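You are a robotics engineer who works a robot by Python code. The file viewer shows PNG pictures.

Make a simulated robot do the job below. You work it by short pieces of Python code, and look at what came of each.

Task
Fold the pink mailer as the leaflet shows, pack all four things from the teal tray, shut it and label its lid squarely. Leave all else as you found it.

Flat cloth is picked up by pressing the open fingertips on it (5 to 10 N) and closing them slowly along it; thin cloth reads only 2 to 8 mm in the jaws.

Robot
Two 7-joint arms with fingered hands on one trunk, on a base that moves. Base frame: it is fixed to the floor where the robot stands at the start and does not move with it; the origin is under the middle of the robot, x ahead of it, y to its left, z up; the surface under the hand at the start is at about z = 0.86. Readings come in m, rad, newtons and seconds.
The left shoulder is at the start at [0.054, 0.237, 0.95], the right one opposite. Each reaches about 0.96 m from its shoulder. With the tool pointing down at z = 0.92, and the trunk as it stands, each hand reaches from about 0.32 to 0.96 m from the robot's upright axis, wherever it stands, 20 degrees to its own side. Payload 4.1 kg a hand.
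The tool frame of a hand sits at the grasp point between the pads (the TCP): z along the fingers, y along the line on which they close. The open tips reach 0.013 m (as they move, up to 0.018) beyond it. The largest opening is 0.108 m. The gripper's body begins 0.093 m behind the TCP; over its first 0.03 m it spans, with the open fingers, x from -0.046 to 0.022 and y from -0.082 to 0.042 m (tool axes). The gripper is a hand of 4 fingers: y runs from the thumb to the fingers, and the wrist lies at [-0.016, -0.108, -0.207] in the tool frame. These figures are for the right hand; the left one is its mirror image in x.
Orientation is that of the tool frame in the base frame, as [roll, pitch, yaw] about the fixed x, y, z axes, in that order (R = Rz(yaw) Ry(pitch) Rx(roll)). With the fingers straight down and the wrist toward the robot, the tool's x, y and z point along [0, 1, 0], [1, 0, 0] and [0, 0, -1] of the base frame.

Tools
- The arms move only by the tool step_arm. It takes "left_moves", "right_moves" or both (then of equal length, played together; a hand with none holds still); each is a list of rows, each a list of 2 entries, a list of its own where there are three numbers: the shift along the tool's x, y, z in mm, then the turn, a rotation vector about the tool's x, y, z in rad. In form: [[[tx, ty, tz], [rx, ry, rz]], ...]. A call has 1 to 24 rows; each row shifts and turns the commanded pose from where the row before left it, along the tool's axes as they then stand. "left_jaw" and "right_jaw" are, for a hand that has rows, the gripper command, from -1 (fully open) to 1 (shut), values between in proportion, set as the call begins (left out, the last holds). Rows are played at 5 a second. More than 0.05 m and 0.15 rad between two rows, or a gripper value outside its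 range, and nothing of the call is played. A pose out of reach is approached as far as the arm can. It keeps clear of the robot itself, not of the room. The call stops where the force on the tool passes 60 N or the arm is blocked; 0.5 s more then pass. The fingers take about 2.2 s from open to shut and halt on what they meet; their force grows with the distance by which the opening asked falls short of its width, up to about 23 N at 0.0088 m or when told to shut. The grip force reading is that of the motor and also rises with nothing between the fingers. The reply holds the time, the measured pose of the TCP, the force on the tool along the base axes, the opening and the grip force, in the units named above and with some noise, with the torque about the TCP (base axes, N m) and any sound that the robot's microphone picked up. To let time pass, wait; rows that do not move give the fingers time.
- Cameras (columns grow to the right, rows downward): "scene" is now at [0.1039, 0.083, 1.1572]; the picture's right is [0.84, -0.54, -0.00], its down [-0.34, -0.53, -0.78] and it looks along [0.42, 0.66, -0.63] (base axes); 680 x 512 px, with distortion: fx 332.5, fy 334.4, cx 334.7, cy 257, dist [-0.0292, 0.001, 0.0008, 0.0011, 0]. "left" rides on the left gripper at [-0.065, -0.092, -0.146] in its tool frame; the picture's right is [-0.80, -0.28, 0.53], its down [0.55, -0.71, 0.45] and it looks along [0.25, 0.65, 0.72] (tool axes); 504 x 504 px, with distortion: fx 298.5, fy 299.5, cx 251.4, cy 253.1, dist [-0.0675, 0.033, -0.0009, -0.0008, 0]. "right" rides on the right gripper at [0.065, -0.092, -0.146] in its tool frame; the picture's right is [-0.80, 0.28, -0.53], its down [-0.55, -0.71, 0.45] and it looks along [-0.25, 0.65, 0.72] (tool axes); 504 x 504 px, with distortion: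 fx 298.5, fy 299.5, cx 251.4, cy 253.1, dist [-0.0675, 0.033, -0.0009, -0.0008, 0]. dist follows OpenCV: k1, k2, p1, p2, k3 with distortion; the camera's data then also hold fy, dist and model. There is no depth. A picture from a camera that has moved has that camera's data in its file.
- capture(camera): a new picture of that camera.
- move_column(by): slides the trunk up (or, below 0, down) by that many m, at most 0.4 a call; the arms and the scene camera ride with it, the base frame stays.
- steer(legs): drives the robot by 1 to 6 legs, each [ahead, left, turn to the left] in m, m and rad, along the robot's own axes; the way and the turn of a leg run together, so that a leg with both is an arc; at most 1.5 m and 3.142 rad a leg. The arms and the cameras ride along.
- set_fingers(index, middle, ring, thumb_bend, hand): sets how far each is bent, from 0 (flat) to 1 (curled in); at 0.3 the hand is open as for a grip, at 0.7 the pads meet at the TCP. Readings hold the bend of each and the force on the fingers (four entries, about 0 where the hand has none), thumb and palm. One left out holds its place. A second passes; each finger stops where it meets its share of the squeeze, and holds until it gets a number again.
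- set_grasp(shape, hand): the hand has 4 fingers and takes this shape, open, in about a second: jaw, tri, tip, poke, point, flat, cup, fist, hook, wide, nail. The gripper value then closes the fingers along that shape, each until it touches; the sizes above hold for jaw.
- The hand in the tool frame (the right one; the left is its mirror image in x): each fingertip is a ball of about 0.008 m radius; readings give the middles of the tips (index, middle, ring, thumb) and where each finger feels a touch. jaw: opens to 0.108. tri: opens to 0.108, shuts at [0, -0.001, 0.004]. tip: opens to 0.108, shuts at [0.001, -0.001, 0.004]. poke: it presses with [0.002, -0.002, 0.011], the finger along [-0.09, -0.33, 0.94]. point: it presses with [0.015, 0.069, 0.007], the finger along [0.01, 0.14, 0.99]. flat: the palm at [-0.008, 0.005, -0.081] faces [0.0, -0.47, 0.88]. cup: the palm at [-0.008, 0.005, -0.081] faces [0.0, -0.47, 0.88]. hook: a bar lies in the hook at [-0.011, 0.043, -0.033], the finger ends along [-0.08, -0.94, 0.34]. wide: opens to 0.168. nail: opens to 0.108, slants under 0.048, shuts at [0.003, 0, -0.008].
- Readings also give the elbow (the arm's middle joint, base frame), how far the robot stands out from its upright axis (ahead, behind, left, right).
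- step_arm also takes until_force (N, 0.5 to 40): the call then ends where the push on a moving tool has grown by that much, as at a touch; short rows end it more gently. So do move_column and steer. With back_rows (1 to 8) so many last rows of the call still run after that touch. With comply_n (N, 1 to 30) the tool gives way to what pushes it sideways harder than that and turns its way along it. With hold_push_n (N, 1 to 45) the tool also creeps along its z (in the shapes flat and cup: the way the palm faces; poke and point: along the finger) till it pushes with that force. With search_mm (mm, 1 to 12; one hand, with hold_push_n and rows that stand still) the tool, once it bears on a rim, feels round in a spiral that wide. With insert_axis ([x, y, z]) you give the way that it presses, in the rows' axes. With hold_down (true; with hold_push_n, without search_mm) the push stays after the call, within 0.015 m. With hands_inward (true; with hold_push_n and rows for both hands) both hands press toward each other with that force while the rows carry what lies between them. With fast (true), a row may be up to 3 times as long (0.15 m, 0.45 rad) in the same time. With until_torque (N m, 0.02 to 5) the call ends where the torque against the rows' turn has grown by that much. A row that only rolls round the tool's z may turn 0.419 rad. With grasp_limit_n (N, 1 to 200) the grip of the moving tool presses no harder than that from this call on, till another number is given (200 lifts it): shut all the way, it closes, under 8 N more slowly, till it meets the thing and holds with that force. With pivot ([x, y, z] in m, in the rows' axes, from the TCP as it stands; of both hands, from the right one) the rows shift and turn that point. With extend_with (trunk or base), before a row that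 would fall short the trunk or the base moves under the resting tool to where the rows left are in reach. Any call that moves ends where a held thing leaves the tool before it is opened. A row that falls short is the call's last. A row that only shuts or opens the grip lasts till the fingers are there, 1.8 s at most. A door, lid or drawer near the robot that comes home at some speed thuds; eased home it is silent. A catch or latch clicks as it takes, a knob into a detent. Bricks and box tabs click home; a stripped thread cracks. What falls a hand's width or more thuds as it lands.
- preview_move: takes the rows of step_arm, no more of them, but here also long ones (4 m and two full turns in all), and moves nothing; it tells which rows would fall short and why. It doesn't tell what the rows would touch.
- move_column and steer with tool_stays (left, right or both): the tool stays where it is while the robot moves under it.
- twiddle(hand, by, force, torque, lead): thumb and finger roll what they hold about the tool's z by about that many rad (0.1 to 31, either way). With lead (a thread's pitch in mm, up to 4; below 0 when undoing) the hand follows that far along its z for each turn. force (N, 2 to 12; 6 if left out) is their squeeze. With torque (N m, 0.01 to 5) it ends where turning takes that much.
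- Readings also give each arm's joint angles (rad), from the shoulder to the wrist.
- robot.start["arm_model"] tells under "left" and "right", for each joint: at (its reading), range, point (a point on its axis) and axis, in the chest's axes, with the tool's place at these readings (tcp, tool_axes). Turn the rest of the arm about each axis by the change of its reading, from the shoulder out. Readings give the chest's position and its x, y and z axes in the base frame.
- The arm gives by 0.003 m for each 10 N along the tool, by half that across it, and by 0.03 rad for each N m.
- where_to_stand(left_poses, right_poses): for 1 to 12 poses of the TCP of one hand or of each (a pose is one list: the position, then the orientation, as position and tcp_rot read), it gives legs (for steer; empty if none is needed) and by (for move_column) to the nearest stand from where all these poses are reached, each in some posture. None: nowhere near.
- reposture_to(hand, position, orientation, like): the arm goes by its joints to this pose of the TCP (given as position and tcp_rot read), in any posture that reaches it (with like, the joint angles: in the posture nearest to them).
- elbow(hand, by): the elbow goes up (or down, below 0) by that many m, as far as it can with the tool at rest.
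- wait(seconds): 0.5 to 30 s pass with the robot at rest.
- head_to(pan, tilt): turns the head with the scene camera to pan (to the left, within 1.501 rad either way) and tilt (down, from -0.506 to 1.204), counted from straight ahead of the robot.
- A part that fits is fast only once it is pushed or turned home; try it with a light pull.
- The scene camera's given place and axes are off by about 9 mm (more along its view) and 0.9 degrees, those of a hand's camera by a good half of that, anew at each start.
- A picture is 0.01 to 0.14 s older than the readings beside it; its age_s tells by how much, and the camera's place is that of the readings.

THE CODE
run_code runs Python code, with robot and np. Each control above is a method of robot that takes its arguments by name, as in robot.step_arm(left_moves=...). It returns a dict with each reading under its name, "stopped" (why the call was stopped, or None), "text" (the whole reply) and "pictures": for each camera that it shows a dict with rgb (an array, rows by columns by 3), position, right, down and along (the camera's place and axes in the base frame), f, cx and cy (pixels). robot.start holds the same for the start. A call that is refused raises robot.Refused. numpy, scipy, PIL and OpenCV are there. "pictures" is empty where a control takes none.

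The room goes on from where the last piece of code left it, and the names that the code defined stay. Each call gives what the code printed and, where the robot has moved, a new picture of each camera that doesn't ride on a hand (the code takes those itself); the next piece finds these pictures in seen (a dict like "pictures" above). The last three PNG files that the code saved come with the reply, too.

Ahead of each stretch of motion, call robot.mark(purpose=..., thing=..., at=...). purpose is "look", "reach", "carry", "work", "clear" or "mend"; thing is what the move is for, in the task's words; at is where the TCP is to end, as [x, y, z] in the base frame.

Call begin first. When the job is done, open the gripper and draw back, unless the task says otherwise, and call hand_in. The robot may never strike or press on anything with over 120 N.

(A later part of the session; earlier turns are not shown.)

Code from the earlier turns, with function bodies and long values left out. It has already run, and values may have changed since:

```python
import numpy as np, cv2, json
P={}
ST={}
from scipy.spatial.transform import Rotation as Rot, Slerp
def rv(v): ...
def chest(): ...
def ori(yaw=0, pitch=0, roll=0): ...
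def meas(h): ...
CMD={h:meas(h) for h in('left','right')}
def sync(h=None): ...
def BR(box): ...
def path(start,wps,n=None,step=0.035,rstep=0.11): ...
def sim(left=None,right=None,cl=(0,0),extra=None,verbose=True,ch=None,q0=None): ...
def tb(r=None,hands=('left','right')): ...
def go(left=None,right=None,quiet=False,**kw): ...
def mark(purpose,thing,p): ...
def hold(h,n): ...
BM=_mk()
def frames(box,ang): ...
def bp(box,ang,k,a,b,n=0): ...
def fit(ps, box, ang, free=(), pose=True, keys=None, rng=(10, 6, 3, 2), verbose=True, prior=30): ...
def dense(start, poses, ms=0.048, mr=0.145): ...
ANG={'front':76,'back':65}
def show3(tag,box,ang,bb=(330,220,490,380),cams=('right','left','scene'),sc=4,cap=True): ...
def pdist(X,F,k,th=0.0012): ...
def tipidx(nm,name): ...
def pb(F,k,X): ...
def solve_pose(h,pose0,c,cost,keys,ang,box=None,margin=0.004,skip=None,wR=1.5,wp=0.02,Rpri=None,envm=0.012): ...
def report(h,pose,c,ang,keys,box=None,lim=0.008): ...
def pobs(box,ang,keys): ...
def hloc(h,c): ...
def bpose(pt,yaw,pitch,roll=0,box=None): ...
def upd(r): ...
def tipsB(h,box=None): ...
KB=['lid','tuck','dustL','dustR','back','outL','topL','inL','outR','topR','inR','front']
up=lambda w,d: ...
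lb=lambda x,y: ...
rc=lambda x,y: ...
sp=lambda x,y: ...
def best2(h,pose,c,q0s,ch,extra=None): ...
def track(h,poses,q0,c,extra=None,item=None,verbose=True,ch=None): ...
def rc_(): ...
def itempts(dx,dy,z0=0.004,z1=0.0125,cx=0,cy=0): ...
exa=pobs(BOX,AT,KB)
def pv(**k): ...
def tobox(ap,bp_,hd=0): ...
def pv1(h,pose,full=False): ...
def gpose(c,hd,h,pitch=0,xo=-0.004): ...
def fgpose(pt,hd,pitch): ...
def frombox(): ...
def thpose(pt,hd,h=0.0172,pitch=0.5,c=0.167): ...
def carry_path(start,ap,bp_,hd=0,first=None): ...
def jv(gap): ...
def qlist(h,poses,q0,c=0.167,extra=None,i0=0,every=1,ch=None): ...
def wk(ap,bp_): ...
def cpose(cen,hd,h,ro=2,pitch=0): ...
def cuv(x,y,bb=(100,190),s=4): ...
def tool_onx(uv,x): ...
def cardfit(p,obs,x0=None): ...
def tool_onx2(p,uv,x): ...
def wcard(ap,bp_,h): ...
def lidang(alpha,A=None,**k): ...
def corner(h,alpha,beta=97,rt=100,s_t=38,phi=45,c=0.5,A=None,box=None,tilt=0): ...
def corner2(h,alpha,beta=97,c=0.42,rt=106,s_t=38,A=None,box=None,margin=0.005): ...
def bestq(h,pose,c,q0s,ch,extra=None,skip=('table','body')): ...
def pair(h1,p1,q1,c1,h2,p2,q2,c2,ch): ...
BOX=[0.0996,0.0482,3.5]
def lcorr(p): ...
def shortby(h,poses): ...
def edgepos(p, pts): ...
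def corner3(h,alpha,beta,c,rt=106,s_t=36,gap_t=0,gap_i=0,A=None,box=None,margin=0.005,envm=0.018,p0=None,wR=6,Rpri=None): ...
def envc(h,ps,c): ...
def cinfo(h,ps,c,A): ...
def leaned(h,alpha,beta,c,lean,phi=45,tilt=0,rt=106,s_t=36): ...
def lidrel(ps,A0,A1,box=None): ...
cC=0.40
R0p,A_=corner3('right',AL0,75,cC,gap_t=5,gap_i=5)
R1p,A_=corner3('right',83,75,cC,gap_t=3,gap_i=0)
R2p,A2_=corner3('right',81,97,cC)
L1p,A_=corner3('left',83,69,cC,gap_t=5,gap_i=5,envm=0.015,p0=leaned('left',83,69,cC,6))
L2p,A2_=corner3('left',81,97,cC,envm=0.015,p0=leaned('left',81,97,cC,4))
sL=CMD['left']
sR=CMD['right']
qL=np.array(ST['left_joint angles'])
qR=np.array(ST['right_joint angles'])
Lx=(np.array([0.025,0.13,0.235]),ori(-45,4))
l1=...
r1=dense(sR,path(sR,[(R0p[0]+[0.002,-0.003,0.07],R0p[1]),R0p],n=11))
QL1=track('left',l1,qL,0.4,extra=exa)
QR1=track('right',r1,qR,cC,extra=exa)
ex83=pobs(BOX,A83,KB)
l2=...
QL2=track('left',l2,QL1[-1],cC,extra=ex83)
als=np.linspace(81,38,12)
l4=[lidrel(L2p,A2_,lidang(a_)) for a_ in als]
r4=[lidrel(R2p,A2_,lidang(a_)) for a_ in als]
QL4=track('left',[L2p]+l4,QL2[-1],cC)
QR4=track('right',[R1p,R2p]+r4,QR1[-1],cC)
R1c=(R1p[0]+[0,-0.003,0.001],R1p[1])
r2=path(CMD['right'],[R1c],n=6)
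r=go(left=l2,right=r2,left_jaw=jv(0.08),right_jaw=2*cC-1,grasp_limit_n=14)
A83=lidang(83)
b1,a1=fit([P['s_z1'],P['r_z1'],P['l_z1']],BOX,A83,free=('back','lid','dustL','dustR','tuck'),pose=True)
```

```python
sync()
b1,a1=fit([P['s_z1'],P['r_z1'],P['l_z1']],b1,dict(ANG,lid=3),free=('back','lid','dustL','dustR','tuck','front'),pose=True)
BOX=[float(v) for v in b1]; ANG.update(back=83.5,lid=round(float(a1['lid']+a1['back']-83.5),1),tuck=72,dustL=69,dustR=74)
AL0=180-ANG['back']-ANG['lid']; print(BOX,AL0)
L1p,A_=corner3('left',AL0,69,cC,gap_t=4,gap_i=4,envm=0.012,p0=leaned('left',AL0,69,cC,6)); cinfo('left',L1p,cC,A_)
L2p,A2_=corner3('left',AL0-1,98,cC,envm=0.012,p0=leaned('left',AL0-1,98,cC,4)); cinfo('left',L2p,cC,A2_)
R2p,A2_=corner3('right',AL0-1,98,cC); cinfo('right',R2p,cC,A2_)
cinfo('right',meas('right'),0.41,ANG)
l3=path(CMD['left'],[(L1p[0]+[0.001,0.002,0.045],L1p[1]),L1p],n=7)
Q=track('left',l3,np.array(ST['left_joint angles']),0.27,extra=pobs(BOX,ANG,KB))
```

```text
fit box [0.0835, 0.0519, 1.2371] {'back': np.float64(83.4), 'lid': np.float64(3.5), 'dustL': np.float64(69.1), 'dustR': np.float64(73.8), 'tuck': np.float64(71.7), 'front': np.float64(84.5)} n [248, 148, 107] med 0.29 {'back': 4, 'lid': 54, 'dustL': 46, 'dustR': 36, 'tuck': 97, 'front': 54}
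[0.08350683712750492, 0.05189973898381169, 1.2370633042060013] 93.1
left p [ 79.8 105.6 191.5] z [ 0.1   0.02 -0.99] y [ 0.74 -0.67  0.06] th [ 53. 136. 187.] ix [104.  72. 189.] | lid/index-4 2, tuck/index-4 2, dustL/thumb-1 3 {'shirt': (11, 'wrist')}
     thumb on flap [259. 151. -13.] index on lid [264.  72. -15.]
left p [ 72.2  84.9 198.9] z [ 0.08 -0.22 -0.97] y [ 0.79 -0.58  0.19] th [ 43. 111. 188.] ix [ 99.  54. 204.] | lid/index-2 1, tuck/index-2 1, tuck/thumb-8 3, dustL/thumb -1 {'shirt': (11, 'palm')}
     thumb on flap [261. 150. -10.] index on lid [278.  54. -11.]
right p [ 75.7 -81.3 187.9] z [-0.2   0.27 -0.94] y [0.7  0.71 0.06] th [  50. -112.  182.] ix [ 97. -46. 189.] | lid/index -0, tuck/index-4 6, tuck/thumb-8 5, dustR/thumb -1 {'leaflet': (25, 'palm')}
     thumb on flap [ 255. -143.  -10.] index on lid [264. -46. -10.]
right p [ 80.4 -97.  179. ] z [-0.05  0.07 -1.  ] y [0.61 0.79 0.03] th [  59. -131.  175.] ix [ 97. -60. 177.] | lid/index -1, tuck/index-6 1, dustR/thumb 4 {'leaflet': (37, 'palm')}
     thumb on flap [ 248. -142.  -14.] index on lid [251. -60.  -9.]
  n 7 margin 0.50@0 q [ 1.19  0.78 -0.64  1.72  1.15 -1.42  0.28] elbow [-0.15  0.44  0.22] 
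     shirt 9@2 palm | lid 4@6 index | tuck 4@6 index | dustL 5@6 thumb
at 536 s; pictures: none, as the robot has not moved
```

```python
def mirror(ps,box=None):
    box=box or BOX; B=BR(box); M=B@np.diag([1,-1,1])@B.T; o=np.array([box[0],box[1],0])
    return (o+M@(ps[0]-o),M@ps[1]@np.diag([-1,1,1]))
L2p,A2_=corner3('left',AL0-2,98,cC,rt=103,s_t=38,envm=0.008,p0=leaned('left',AL0-2,98,cC,2)); cinfo('left',L2p,cC,A2_)
R2p=mirror(L2p); cinfo('right',R2p,cC,A2_)
L1p,A_=corner3('left',AL0,69,cC,rt=103,s_t=38,gap_t=3,gap_i=3,envm=0.010,p0=leaned('left',AL0,69,cC,4)); cinfo('left',L1p,cC,A_)
R1p,A_=corner3('right',AL0,74,cC,rt=103,s_t=38,gap_t=2,gap_i=0.5,p0=mirror(L1p)); cinfo('right',R1p,cC,A_)
l3=path(CMD['left'],[(L1p[0]+[0.001,0.001,0.045],L1p[1]),L1p],n=7)
Q=track('left',l3,np.array(ST['left_joint angles']),0.27,extra=pobs(BOX,ANG,KB))
mark('reach','left side flap and lid of the pink mailer',L1p[0])
r=go(left=l3,right=path(CMD['right'],[(R1p[0]+[0.001,0,0],R1p[1])],n=7))
print(np.round(tipsB('left'),1).tolist(),ST['left_touch']); print(np.round(tipsB('right'),1).tolist(),ST['right_touch'])
show3('z2',BOX,ANG,bb=(230,70,450,300),sc=3)
```

```text
left p [ 68.9  85.3 192.4] z [ 0.03 -0.25 -0.97] y [ 0.81 -0.57  0.17] th [ 39. 111. 182.] ix [ 96.  55. 197.] | lid/index 1, tuck/index-3 1, tuck/thumb-8 2, dustL/thumb -1 {'shirt': (7, 'palm')}
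     thumb on flap [256. 152. -10.] index on lid [271.  55. -11.]
right p [ 68.9 -85.3 192.4] z [ 0.03  0.25 -0.97] y [0.81 0.57 0.17] th [  39. -111.  182.] ix [ 96. -55. 197.] | lid/index 1, tuck/index-3 1, tuck/thumb-8 2, dustR/thumb -1 {}
     thumb on flap [ 256. -152.  -10.] index on lid [271. -55. -11.]
left p [ 78.1 106.2 190.7] z [ 0.07  0.   -1.  ] y [ 0.76 -0.65  0.05] th [ 51. 135. 186.] ix [103.  74. 188.] | lid/index-4 2, tuck/index-4 2, dustL/thumb-1 2 {'shirt': (9, 'wrist')}
     thumb on flap [258. 153. -12.] index on lid [263.  74. -14.]
right p [ 79.2 -96.9 181.6] z [-0.19  0.14 -0.97] y [ 0.67  0.74 -0.03] th [  55. -129.  179.] ix [ 99. -61. 179.] | lid/index 0, tuck/index-6 7, dustR/thumb 1 {'leaflet': (27, 'palm')}
     thumb on flap [ 252. -146.  -12.] index on lid [253. -61. -10.]
  n 7 margin 0.50@0 q [ 1.19  0.78 -0.64  1.71  1.16 -1.42  0.31] elbow [-0.15  0.44  0.22] 
     shirt 8@3 wrist | lid 4@6 index | tuck 4@6 index | dustL 4@6 thumb
t 538.8 stopped None ["left joints allow a turn about the tool's z of: [1.571, -2.793]", "right joints allow a turn about the tool's z of: [2.269, -0.873]"]
   left [159.9 159.6 190.9] err [ 0.5 -0.1  0.2] [-0.2  0.  -0.2] F [ 0.8 -0.7 -0.2] M [0.01 0.02 0.03] gap 0.0774 ff [0.1, 0.1, 0.1, 0.0, 0.0, 0.1] q [1.16, 0.72, -0.56, 1.72, 1.12, -1.49, 0.28]
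   right [166.3 -42.2 180.4] err [ 0.5  1.  -1.2] [ 0.2 -0.2  0.1] F [ 0.6 -0.2  0.1] M [ 0.02 -0.04 -0.01] gap 0.0636 ff [0.0, 0.1, 0.0, 0.1, 0.1, 0.0] q [1.49, 0.78, -1.04, 1.38, 1.77, -1.17, 0.12]
[[110.1, 68.9, 189.0], [120.8, 83.3, 189.8], [132.9, 95.9, 194.9], [46.5, 139.7, 187.1]] None
[[100.6, -60.0, 177.8], [113.7, -72.4, 173.1], [126.1, -83.3, 172.5], [56.3, -127.3, 178.1]] None
at 539 s; pictures: scene, r.png, l.png, s.png
```

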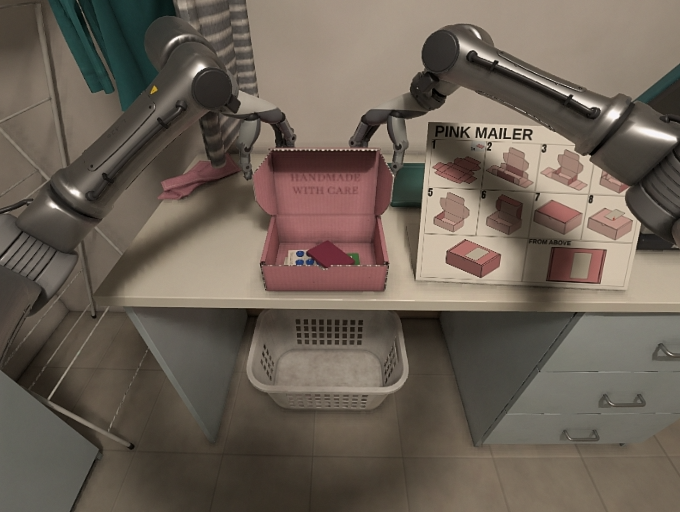

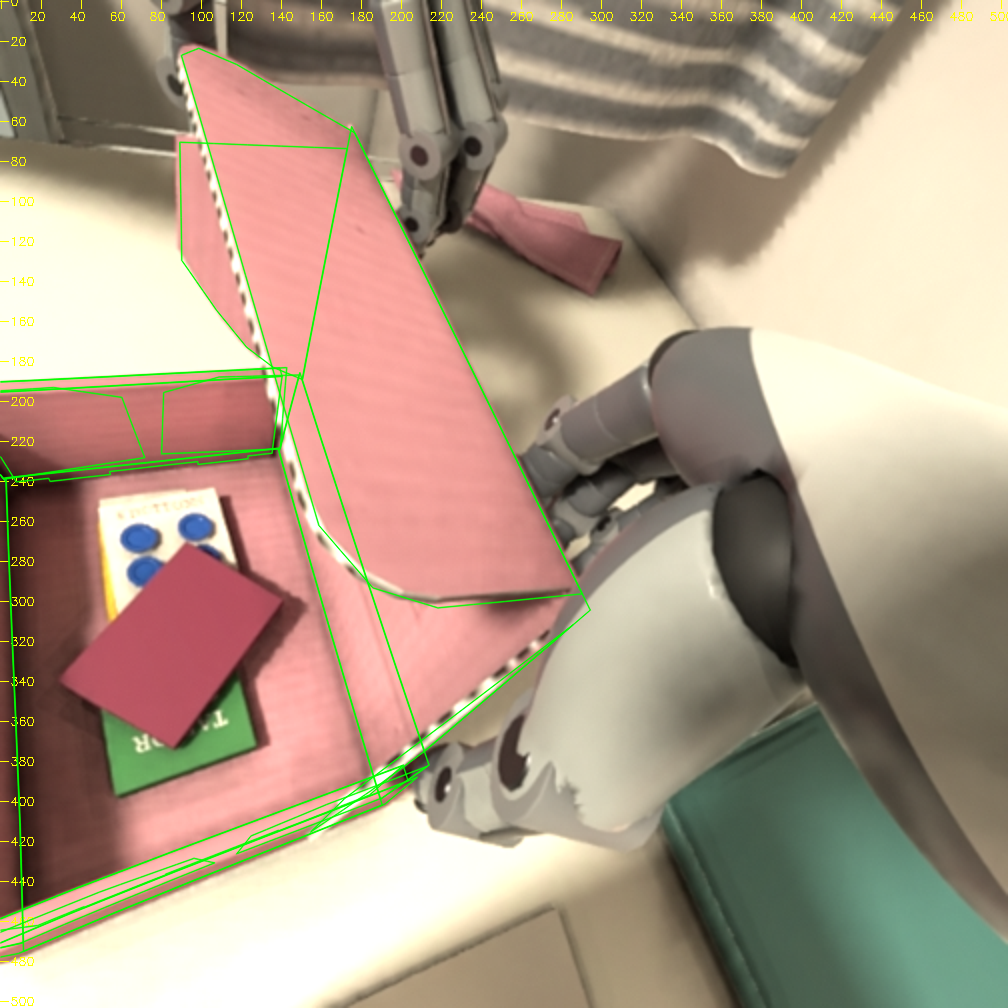

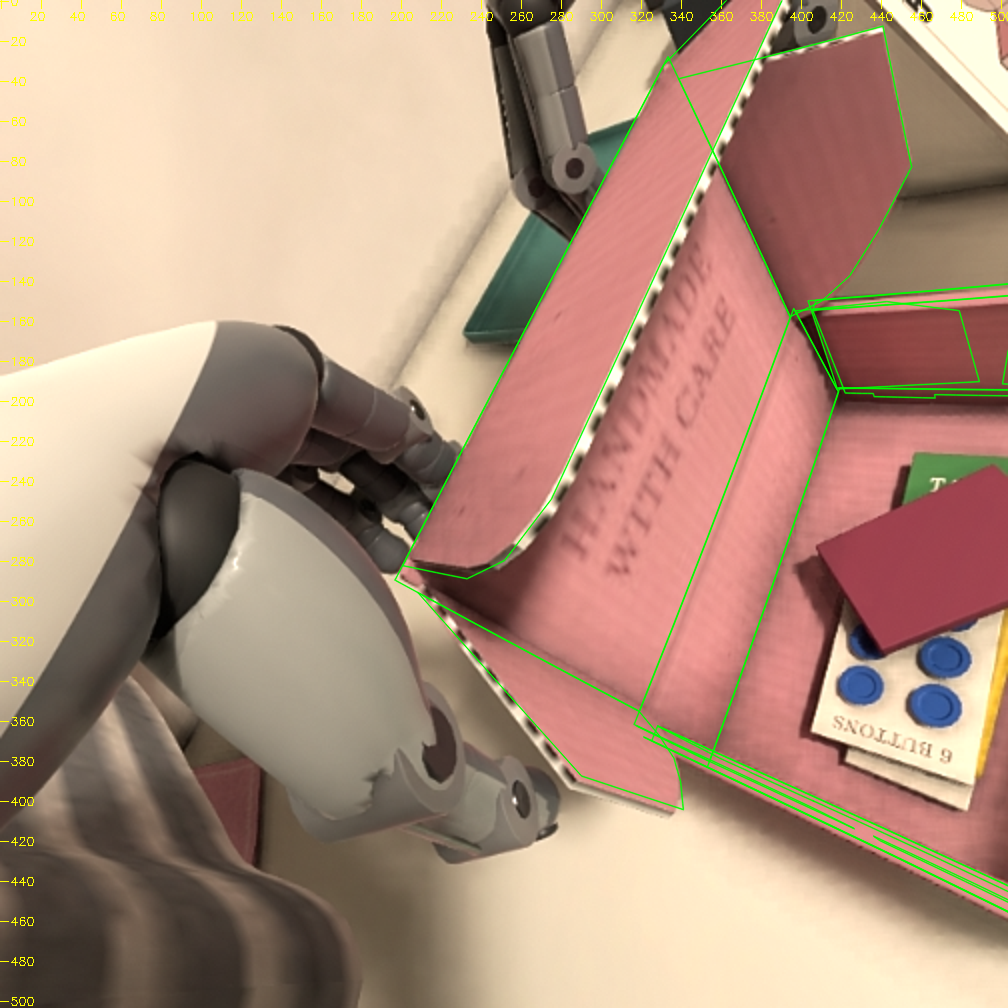

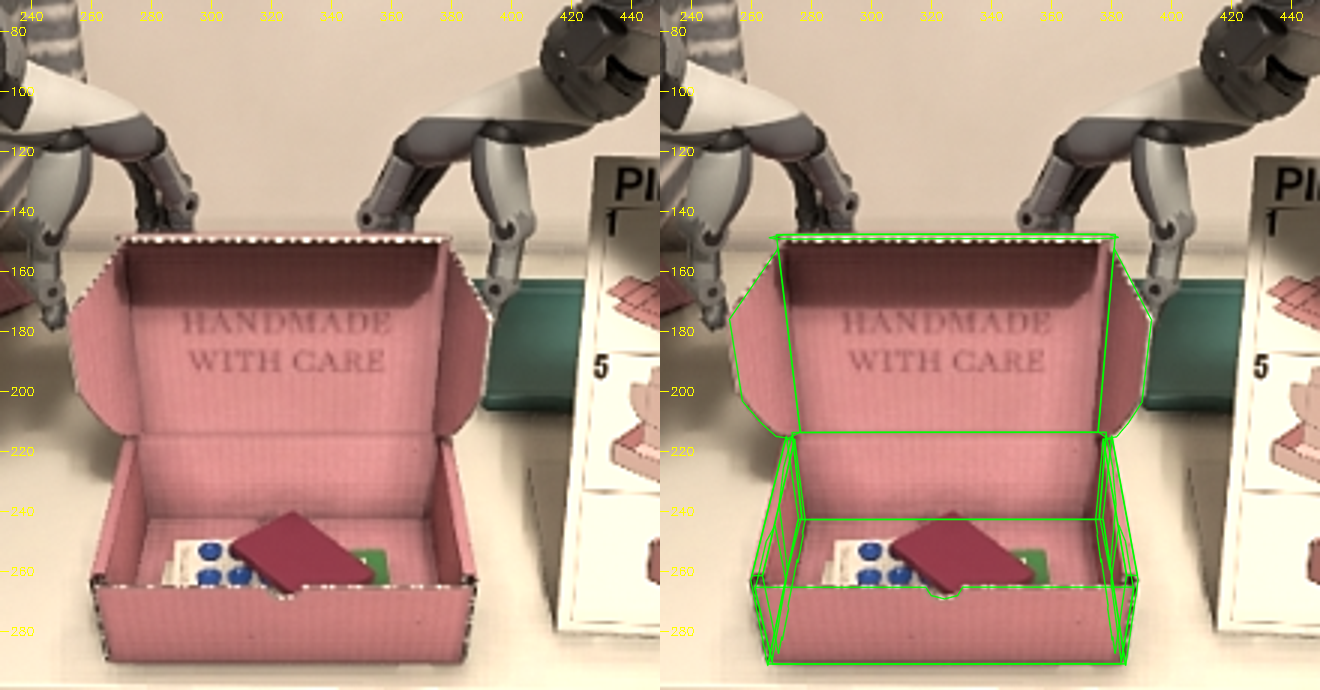

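```python
import inspect, time
show3('m0',BOX,ANG,bb=(230,70,450,300),sc=3)
print(BM)
print(ANG,A2_,cC)
for h,p in (('left',L2p),('right',R2p)): cinfo(h,p,cC,A2_)
for h in ('left','right'):
    print(h,np.round(CMD[h][0],4),np.round(meas(h)[0],4)); print(np.round(tipsB(h),1) if True else '')
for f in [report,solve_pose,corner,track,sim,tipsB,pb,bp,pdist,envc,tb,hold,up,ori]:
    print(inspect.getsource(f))
```

```text
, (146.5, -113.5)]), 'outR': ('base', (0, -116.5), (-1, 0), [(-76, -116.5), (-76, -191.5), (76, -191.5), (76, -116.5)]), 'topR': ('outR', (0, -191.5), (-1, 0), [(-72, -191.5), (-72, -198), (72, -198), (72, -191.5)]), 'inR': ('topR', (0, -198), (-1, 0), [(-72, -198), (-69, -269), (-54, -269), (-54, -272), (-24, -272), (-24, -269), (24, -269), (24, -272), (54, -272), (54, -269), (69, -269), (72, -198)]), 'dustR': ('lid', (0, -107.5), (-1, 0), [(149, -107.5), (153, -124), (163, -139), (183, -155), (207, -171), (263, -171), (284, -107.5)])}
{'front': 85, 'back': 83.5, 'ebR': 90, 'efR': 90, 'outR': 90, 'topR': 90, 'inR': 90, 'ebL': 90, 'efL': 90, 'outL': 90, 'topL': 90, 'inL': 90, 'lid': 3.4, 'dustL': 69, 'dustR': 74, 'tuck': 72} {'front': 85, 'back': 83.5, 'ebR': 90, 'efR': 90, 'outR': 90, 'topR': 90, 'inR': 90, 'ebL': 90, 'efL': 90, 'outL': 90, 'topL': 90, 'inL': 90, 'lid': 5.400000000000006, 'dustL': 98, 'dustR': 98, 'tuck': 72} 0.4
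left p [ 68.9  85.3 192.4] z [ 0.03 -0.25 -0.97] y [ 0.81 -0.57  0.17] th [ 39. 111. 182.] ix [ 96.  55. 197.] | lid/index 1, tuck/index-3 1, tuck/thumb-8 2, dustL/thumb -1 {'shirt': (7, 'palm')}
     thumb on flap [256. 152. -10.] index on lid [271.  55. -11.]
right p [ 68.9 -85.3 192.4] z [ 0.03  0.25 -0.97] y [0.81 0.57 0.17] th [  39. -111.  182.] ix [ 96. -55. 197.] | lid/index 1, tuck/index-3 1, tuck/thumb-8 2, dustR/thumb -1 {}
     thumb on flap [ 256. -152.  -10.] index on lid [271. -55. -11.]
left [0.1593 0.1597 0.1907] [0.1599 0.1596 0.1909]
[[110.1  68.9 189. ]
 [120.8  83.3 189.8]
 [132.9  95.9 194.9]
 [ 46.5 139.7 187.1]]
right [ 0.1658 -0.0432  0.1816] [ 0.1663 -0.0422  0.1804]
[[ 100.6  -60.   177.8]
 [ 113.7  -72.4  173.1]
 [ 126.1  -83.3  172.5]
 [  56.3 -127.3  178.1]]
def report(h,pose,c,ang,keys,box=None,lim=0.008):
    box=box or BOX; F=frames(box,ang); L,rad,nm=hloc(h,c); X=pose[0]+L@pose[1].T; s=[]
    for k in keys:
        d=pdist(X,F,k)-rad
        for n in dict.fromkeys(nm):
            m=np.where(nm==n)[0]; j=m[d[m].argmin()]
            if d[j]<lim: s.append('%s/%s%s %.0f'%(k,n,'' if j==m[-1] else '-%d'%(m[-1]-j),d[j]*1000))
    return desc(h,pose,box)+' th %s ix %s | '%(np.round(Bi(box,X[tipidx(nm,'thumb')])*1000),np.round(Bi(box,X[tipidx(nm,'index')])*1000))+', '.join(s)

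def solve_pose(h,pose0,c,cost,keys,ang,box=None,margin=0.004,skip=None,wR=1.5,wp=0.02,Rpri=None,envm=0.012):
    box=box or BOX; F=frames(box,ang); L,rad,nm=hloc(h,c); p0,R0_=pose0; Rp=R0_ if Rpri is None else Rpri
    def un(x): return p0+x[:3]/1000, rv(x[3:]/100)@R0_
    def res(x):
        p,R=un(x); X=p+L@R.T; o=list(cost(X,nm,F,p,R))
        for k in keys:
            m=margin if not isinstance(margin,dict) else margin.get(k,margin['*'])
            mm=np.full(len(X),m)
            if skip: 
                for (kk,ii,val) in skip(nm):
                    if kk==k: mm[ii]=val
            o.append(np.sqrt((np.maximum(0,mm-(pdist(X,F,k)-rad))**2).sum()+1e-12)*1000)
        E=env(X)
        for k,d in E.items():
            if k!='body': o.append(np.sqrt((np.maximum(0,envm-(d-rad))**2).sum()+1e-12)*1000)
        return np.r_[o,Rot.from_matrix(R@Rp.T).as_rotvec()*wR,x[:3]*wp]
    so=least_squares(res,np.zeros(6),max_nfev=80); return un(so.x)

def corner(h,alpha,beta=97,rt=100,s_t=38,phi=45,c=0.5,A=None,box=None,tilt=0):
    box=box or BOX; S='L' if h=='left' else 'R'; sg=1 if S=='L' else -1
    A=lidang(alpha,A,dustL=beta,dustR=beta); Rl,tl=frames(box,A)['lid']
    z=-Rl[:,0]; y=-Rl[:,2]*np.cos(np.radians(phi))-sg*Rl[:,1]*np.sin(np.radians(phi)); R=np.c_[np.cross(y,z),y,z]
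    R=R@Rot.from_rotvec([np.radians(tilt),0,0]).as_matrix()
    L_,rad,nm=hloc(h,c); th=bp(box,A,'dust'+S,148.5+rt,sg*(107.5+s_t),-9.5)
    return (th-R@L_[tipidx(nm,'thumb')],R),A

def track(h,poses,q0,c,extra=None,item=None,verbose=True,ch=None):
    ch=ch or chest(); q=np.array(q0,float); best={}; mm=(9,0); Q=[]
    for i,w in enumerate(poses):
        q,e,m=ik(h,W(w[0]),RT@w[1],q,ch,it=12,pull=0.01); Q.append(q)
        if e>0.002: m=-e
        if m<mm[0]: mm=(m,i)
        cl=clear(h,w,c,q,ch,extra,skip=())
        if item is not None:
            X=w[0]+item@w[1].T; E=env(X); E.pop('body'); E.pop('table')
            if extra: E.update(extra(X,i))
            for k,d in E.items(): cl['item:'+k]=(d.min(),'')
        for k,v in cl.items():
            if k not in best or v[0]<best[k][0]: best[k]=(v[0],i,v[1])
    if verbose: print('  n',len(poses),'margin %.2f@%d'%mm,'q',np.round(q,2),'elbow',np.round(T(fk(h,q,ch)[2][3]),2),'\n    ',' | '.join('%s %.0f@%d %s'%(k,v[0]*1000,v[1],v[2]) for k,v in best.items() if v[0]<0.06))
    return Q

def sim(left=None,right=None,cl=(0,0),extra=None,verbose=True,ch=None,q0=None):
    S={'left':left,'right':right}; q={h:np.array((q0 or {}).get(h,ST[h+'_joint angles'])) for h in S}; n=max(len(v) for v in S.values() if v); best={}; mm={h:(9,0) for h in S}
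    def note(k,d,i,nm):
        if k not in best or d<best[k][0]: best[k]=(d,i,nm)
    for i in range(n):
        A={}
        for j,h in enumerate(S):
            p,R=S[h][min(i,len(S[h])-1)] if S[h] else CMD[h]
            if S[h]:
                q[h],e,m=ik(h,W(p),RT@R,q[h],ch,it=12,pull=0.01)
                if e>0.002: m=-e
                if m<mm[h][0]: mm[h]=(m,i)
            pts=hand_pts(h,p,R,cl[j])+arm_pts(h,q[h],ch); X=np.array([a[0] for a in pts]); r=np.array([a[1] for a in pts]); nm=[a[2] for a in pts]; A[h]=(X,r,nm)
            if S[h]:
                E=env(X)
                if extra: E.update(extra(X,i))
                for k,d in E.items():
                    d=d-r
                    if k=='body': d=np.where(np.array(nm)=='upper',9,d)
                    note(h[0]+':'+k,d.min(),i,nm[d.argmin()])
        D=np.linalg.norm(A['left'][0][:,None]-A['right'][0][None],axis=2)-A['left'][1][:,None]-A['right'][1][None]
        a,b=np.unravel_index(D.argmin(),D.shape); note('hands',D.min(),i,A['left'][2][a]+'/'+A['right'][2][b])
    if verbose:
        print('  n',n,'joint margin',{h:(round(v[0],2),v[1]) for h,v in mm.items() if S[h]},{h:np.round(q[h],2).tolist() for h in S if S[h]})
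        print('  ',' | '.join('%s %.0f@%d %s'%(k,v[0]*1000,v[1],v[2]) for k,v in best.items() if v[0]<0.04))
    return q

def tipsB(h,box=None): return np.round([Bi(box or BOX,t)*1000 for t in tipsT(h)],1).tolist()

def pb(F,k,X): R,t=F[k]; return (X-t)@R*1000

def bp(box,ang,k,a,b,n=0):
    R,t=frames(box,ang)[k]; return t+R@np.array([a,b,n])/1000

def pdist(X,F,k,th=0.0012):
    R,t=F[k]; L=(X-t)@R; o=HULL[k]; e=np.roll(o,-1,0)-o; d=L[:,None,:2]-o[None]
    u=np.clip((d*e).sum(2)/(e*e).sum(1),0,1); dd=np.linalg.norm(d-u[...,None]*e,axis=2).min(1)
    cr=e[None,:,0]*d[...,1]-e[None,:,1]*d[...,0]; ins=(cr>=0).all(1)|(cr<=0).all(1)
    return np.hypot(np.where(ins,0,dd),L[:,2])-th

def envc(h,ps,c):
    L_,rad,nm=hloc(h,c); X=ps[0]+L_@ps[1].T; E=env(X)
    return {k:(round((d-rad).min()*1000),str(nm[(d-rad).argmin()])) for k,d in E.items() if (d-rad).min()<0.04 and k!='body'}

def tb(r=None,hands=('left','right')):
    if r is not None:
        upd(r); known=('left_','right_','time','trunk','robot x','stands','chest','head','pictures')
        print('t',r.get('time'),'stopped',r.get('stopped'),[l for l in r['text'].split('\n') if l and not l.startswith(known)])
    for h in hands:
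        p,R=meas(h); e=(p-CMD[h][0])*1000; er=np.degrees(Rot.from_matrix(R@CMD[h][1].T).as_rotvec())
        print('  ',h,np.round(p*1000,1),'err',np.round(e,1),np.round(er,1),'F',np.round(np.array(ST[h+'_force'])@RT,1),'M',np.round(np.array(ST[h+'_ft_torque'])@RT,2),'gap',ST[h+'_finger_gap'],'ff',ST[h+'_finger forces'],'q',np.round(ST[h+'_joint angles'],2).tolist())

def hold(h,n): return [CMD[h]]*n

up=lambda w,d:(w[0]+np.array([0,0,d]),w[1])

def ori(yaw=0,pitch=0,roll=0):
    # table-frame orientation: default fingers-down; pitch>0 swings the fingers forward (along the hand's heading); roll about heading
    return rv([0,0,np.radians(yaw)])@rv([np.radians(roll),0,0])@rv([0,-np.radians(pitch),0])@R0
at 539 s; pictures: r.png, l.png, s.png
```

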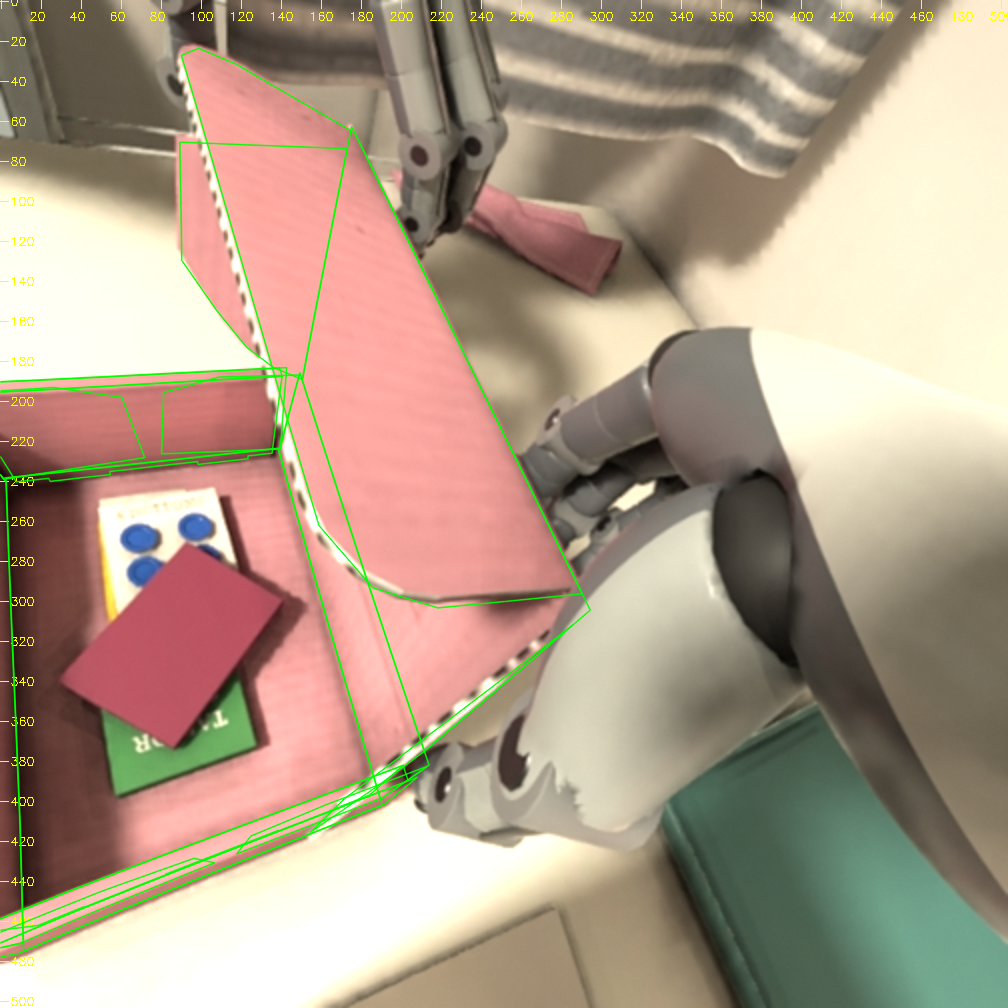

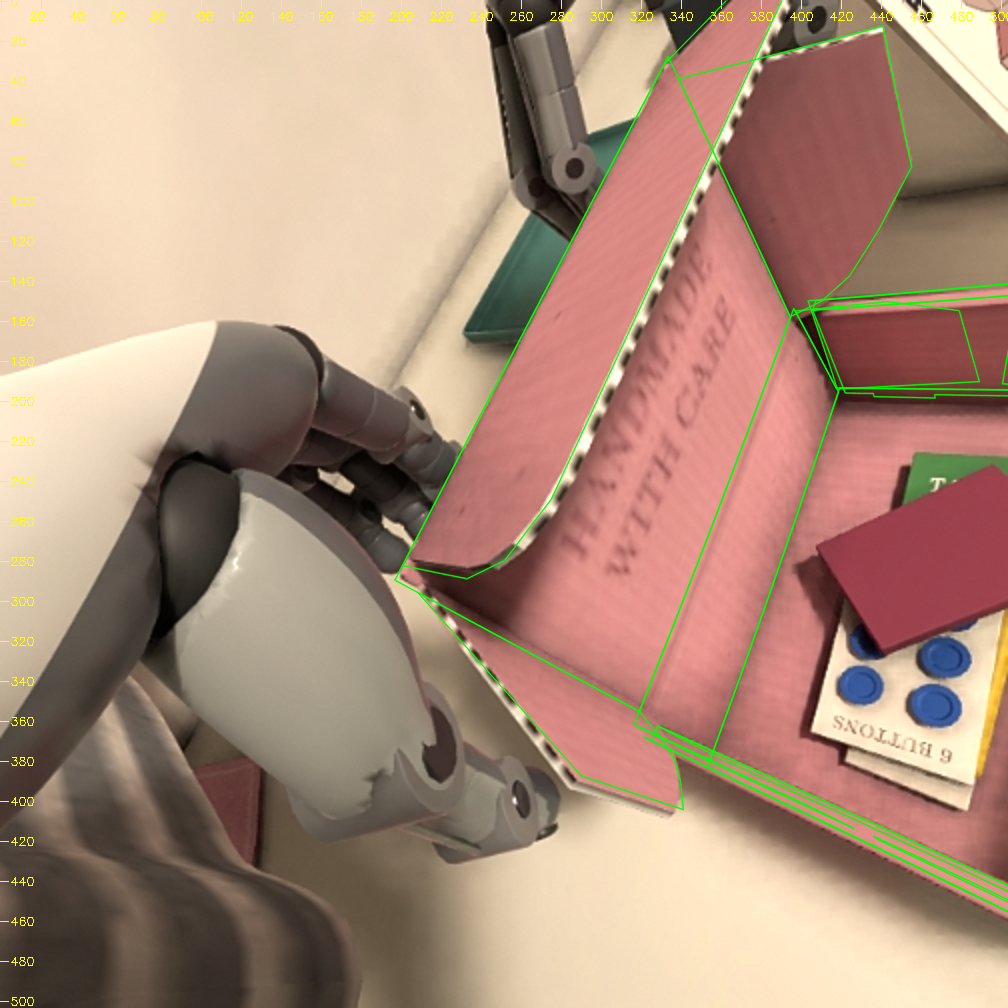

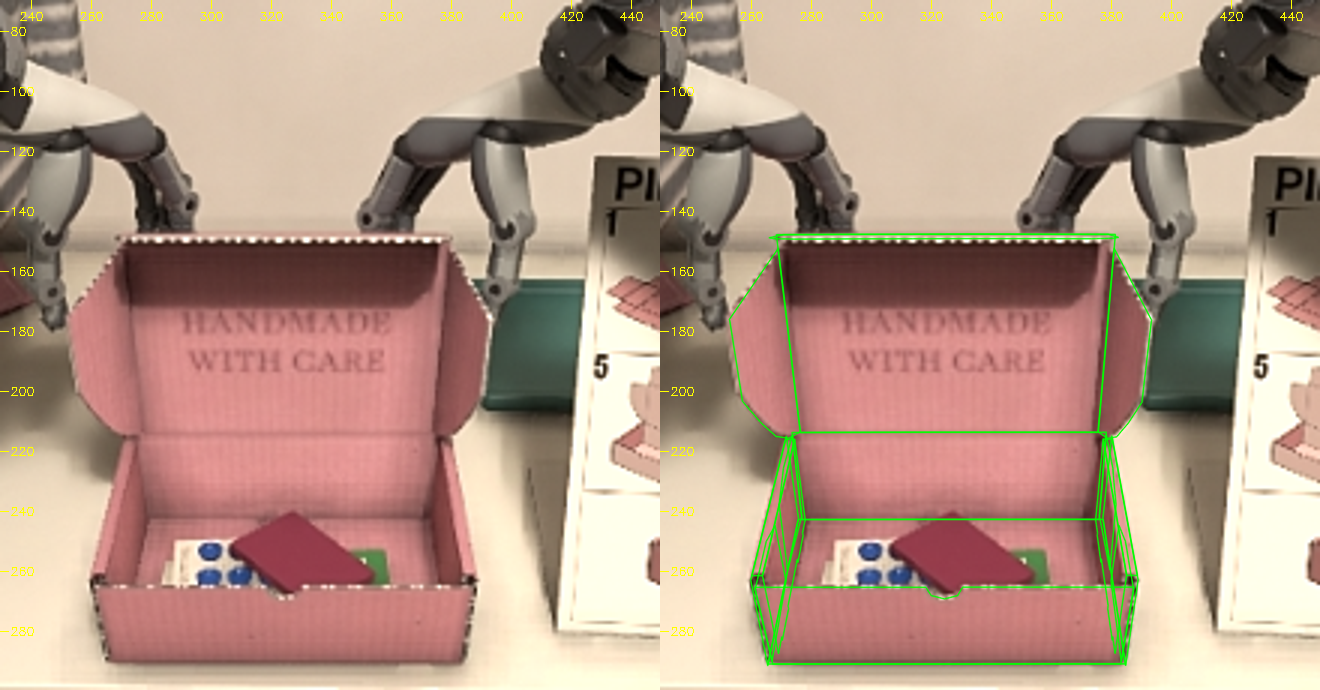

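```python
def thumbpose(h,R,c,alpha,beta,s,rt=107.5,gap=0,box=None):
    box=box or BOX; S='L' if h=='left' else 'R'; sg=1 if S=='L' else -1
    A=lidang(alpha,dustL=beta,dustR=beta); L_,rad,nm=hloc(h,c)
    th=bp(box,A,'dust'+S,148.5+rt,sg*(107.5+s),-9.5-gap)
    return (th-R@L_[tipidx(nm,'thumb')],R),A
EN={}
for h,p2,b0 in (('left',L2p,69),('right',R2p,74)):
    wp=[]
    for u in np.linspace(0,1,7):
        be=b0+(98-b0)*u; al=AL0+(91.1-AL0)*u**1.5; s=44+8.3*np.radians(98-be)*1.1
        R=lidrel(p2,A2_,lidang(al))[1]
        ps,A=thumbpose(h,R,cC,al,be,s,rt=108.5-1.0*u,gap=1.5 if u==0 else 0)
        wp.append(ps)
        if u in (0,.5,1): cinfo(h,ps,cC,A)
    EN[h]=wp
print(np.round((EN['left'][0][0]-CMD['left'][0])*1000,1),np.round((EN['right'][0][0]-CMD['right'][0])*1000,1))
for h in EN: print(np.degrees(Rot.from_matrix(EN[h][0][1]@CMD[h][1].T).as_rotvec()))
print(ST['left_finger_gap'],ST['right_finger_gap'],jv(0.065),2*cC-1)
```

```text
left p [ 77.5 109.7 194. ] z [-0.01 -0.25 -0.97] y [ 0.81 -0.57  0.14] th [ 47. 135. 185.] ix [105.  79. 198.] | lid/index 5, tuck/index-3 6, dustL/thumb 1 {'shirt': (-17, 'palm')}
     thumb on flap [257. 156. -11.] index on lid [272.  79. -15.]
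left p [ 72.6  96.7 193.5] z [ 0.01 -0.25 -0.97] y [ 0.81 -0.57  0.15] th [ 42. 122. 184.] ix [100.  66. 197.] | lid/index 2, tuck/index-3 2, dustL/thumb -1 {'shirt': (-6, 'palm')}
     thumb on flap [256. 154.  -9.] index on lid [272.  66. -12.]
left p [ 69.9  85.3 192.8] z [ 0.03 -0.25 -0.97] y [ 0.81 -0.57  0.17] th [ 40. 111. 183.] ix [ 97.  55. 197.] | lid/index 2, tuck/index-3 2, tuck/thumb-8 2, dustL/thumb -1 {'shirt': (6, 'palm')}
     thumb on flap [256. 152. -10.] index on lid [271.  55. -12.]
right p [  76.1 -105.8  194. ] z [-0.01  0.25 -0.97] y [0.81 0.57 0.14] th [  46. -131.  185.] ix [103. -75. 198.] | lid/index 4, tuck/index-3 4, dustR/thumb 1 {'leaflet': (28, 'palm')}
     thumb on flap [ 257. -155.  -11.] index on lid [272. -75. -14.]
right p [ 72.4 -94.7 193.5] z [ 0.01  0.25 -0.97] y [0.81 0.57 0.15] th [  42. -120.  184.] ix [ 99. -64. 197.] | lid/index 2, tuck/index-3 2, dustR/thumb -1 {'leaflet': (38, 'palm')}
     thumb on flap [ 256. -153.   -9.] index on lid [272. -64. -11.]
right p [ 69.9 -85.3 192.8] z [ 0.03  0.25 -0.97] y [0.81 0.57 0.17] th [  40. -111.  183.] ix [ 97. -55. 197.] | lid/index 2, tuck/index-3 2, tuck/thumb-8 2, dustR/thumb -1 {}
     thumb on flap [ 256. -152.  -10.] index on lid [271. -55. -12.]
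[-0.7  3.5  3.2] [-3.9 -9.  12.5]
[-14.76437435   4.7728072    4.07506674]
[  5.37621189  -8.15280609 -13.11090018]
0.0774 0.0636 -0.20370370370370372 -0.19999999999999996
at 539 s; pictures: none, as the robot has not moved
```

```python
EN={}
for h,p2,b0 in (('left',L2p,69),('right',R2p,74)):
    wp=[]; g=Slerp([0,1],Rot.from_matrix([CMD[h][1],p2[1]]))
    for u in np.linspace(0,1,7):
        be=b0+(98-b0)*u; al=AL0+(91.1-AL0)*u**1.5; s=44+8.3*np.radians(98-be)*1.1
        R=g(u**1.3 if h=='left' else min(1,0.5+0.7*u)).as_matrix()
        ps,A=thumbpose(h,R,cC,al,be,s,rt=109-1.5*u,gap=1.5 if u==0 else 0)
        wp.append(ps)
        cinfo(h,ps,cC,A)
    EN[h]=wp
print(np.round((EN['left'][0][0]-CMD['left'][0])*1000,1),np.round((EN['right'][0][0]-CMD['right'][0])*1000,1))
```

```text
left p [ 75.  105.9 190. ] z [ 0.07  0.   -1.  ] y [ 0.76 -0.65  0.05] th [ 47. 135. 186.] ix [100.  73. 188.] | lid/index-4 -1, tuck/index-4 -1, dustL/thumb-1 0 {'shirt': (11, 'palm')}
     thumb on flap [258. 156. -11.] index on lid [262.  73. -11.]
left p [ 73.1 101.  190.3] z [ 0.07 -0.02 -1.  ] y [ 0.76 -0.64  0.07] th [ 45. 130. 185.] ix [ 98.  68. 189.] | lid/index-4 -3, tuck/index-4 -3, dustL/thumb -1 {'shirt': (13, 'palm')}
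     thumb on flap [257. 155.  -9.] index on lid [263.  68.  -9.]
left p [ 71.9  97.6 190.8] z [ 0.06 -0.06 -1.  ] y [ 0.77 -0.63  0.08] th [ 44. 126. 185.] ix [ 97.  65. 190.] | lid/index-4 -2, tuck/index-4 -2, tuck/thumb-8 8, dustL/thumb -1 {'shirt': (13, 'palm')}
     thumb on flap [257. 155. -10.] index on lid [265.  65.  -9.]
left p [ 71.   94.3 191.3] z [ 0.05 -0.1  -0.99] y [ 0.78 -0.62  0.1 ] th [ 42. 122. 185.] ix [ 97.  62. 192.] | lid/index-3 -2, tuck/index-4 -1, tuck/thumb-8 6, dustL/thumb -1 {'shirt': (12, 'palm')}
     thumb on flap [257. 154. -10.] index on lid [266.  62.  -9.]
left p [ 70.4  91.1 191.8] z [ 0.04 -0.15 -0.99] y [ 0.79 -0.6   0.13] th [ 41. 118. 184.] ix [ 96.  59. 194.] | lid/index-3 -1, tuck/index-3 -0, tuck/thumb-8 5, dustL/thumb -1 {'shirt': (10, 'palm')}
     thumb on flap [256. 153.  -9.] index on lid [268.  59.  -9.]
left p [ 70.   88.1 192.3] z [ 0.04 -0.2  -0.98] y [ 0.8  -0.59  0.15] th [ 41. 115. 183.] ix [ 96.  57. 195.] | lid/index 1, tuck/index-3 1, tuck/thumb-8 3, dustL/thumb -1 {'shirt': (8, 'palm')}
     thumb on flap [256. 152. -10.] index on lid [270.  57. -10.]
left p [ 69.9  85.3 192.8] z [ 0.03 -0.25 -0.97] y [ 0.81 -0.57  0.17] th [ 40. 111. 183.] ix [ 97.  55. 197.] | lid/index 2, tuck/index-3 2, tuck/thumb-8 2, dustL/thumb -1 {'shirt': (6, 'palm')}
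     thumb on flap [256. 152. -10.] index on lid [271.  55. -12.]
right p [  73.4 -102.1  191.7] z [-0.08  0.2  -0.98] y [0.75 0.66 0.07] th [  46. -131.  186.] ix [ 97. -68. 192.] | lid/index -2, tuck/index-3 1, dustR/thumb 1 {'leaflet': (31, 'palm')}
     thumb on flap [ 257. -155.  -11.] index on lid [267. -68.  -8.]
right p [ 72.5 -98.3 192.3] z [-0.06  0.21 -0.98] y [0.76 0.64 0.09] th [  44. -127.  185.] ix [ 97. -65. 194.] | lid/index -2, tuck/index-3 0, dustR/thumb -1 {'leaflet': (34, 'palm')}
     thumb on flap [ 257. -155.   -9.] index on lid [268. -65.  -8.]
right p [ 72.  -95.9 192.8] z [-0.03  0.22 -0.97] y [0.78 0.62 0.12] th [  43. -123.  185.] ix [ 97. -64. 195.] | lid/index -1, tuck/index-3 0, dustR/thumb -1 {'leaflet': (37, 'palm')}
     thumb on flap [ 257. -154.  -10.] index on lid [270. -64.  -8.]
right p [ 71.5 -93.5 193.3] z [-0.01  0.23 -0.97] y [0.79 0.6  0.14] th [  42. -120.  185.] ix [ 97. -62. 197.] | lid/index -0, tuck/index-3 0, dustR/thumb -1 {'leaflet': (39, 'palm')}
     thumb on flap [ 257. -153.  -10.] index on lid [271. -62.  -9.]
right p [ 71.1 -91.2 193.7] z [ 0.02  0.25 -0.97] y [0.8  0.57 0.16] th [  41. -117.  184.] ix [ 98. -60. 198.] | lid/index 1, tuck/index-3 1, dustR/thumb -1 {}
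     thumb on flap [ 256. -153.  -10.] index on lid [272. -60. -11.]
right p [ 70.5 -88.4 193.4] z [ 0.03  0.25 -0.97] y [0.81 0.57 0.17] th [  41. -114.  183.] ix [ 97. -58. 198.] | lid/index 1, tuck/index-3 2, tuck/thumb-8 5, dustR/thumb -1 {}
     thumb on flap [ 256. -152.  -10.] index on lid [272. -58. -11.]
right p [ 69.9 -85.3 192.8] z [ 0.03  0.25 -0.97] y [0.81 0.57 0.17] th [  40. -111.  183.] ix [ 97. -55. 197.] | lid/index 2, tuck/index-3 2, tuck/thumb-8 2, dustR/thumb -1 {}
     thumb on flap [ 256. -152.  -10.] index on lid [271. -55. -12.]
[-3.1 -0.3 -0.7] [-6.7 -5.4 10.2]
at 539 s; pictures: none, as the robot has not moved
```

```python
from scipy.optimize import brentq
def idxgap(h,ps,c,A,box=None):
    F=frames(box or BOX,A); L_,rad,nm=hloc(h,c); X=ps[0]+L_@ps[1].T; m=nm=='index'
    n=-pb(F,'lid',X[m])[:,2]-1.2-rad[m]*1000; r=pb(F,'lid',X[m])[:,0]
    d=(pdist(X[m],F,'lid')-rad[m])*1000
    return np.where(r<293,n,d).min()
EN={}
for h,p2,b0 in (('left',L2p,69),('right',R2p,74)):
    wp=[]; g=Slerp([0,1],Rot.from_matrix([CMD[h][1],p2[1]]))
    for u in np.linspace(0,1,7):
        be=b0+(98-b0)*u; al=AL0+(91.1-AL0)*u**1.5; s=43+8.3*np.radians(98-be)*1.1
        R=g(u**1.3 if h=='left' else min(1,0.5+0.7*u)).as_matrix()
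        f=lambda y:thumbpose(h,rv([0,0,y])@R,cC,al,be,s,rt=109-1.5*u,gap=1.5 if u==0 else 0)
        y=brentq(lambda y:idxgap(h,f(y)[0],cC,f(y)[1])-(2.0-1.5*u),-0.2,0.2)
        ps,A=f(y); wp.append(ps)
        if u in(0,.5,1): print(round(np.degrees(y),1),end=' '); cinfo(h,ps,cC,A)
    EN[h]=wp
def lin(a,b,n): 
    g=Slerp([0,1],Rot.from_matrix([a[1],b[1]])); return [(a[0]+(b[0]-a[0])*u,g(u).as_matrix()) for u in np.arange(1,n+1)/n]
PE={h:lin(CMD[h],EN[h][0],3)+sum([lin(a,b,2) for a,b in zip(EN[h][:-1],EN[h][1:])],[])+[EN[h][-1]]*2 for h in EN}
sim(PE['left'],PE['right'],cl=(cC,cC)); print(pv(left=PE['left'],right=PE['right']))
```

```text
2.2 left p [ 77.  106.6 189.9] z [ 0.07  0.01 -1.  ] y [ 0.78 -0.62  0.05] th [ 48. 135. 186.] ix [103.  75. 188.] | lid/index-4 2, tuck/index-4 2, dustL/thumb-1 0 {'shirt': (11, 'palm')}
     thumb on flap [258. 155. -11.] index on lid [263.  75. -14.]
1.8 left p [ 72.9  95.  191.3] z [ 0.06 -0.1  -0.99] y [ 0.8 -0.6  0.1] th [ 43. 122. 185.] ix [ 99.  64. 192.] | lid/index-3 1, tuck/index-4 1, tuck/thumb-8 6, dustL/thumb -1 {'shirt': (12, 'palm')}
     thumb on flap [257. 153. -10.] index on lid [266.  64. -12.]
-2.3 left p [ 69.8  84.2 192.7] z [ 0.02 -0.25 -0.97] y [ 0.78 -0.6   0.17] th [ 41. 111. 183.] ix [ 95.  53. 197.] | lid/index 1, tuck/index-3 1, tuck/thumb-8 2, dustL/thumb -1 {'shirt': (4, 'palm')}
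     thumb on flap [256. 151. -10.] index on lid [271.  53. -10.]
-3.0 right p [  75.8 -103.3  191.7] z [-0.07  0.2  -0.98] y [0.78 0.62 0.07] th [  47. -131.  186.] ix [101. -71. 192.] | lid/index 2, tuck/index-3 5, dustR/thumb 1 {'leaflet': (30, 'palm')}
     thumb on flap [ 258. -154.  -11.] index on lid [267. -71. -12.]
-0.5 right p [ 72.7 -93.7 193.3] z [-0.    0.23 -0.97] y [0.8  0.59 0.14] th [  43. -120.  185.] ix [ 99. -62. 197.] | lid/index 1, tuck/index-3 2, dustR/thumb -1 {'leaflet': (39, 'palm')}
     thumb on flap [ 257. -152.  -10.] index on lid [271. -62. -11.]
2.3 right p [ 69.8 -84.2 192.7] z [ 0.02  0.25 -0.97] y [0.78 0.6  0.17] th [  41. -111.  183.] ix [ 95. -53. 197.] | lid/index 1, tuck/index-3 1, tuck/thumb-8 2, dustR/thumb -1 {}
     thumb on flap [ 256. -151.  -10.] index on lid [271. -53. -10.]
  n 17 joint margin {'left': (np.float64(0.52), 0), 'right': (np.float64(0.8), 12)} {'left': [1.13, 0.8, -0.58, 1.74, 1.27, -1.27, 0.42], 'right': [1.43, 0.91, -1.07, 1.71, 1.44, -0.92, 0.53]}
   l:shirt 4@14 palm | r:leaflet 28@0 palm
every row is in reach
True
at 539 s; pictures: scene
```

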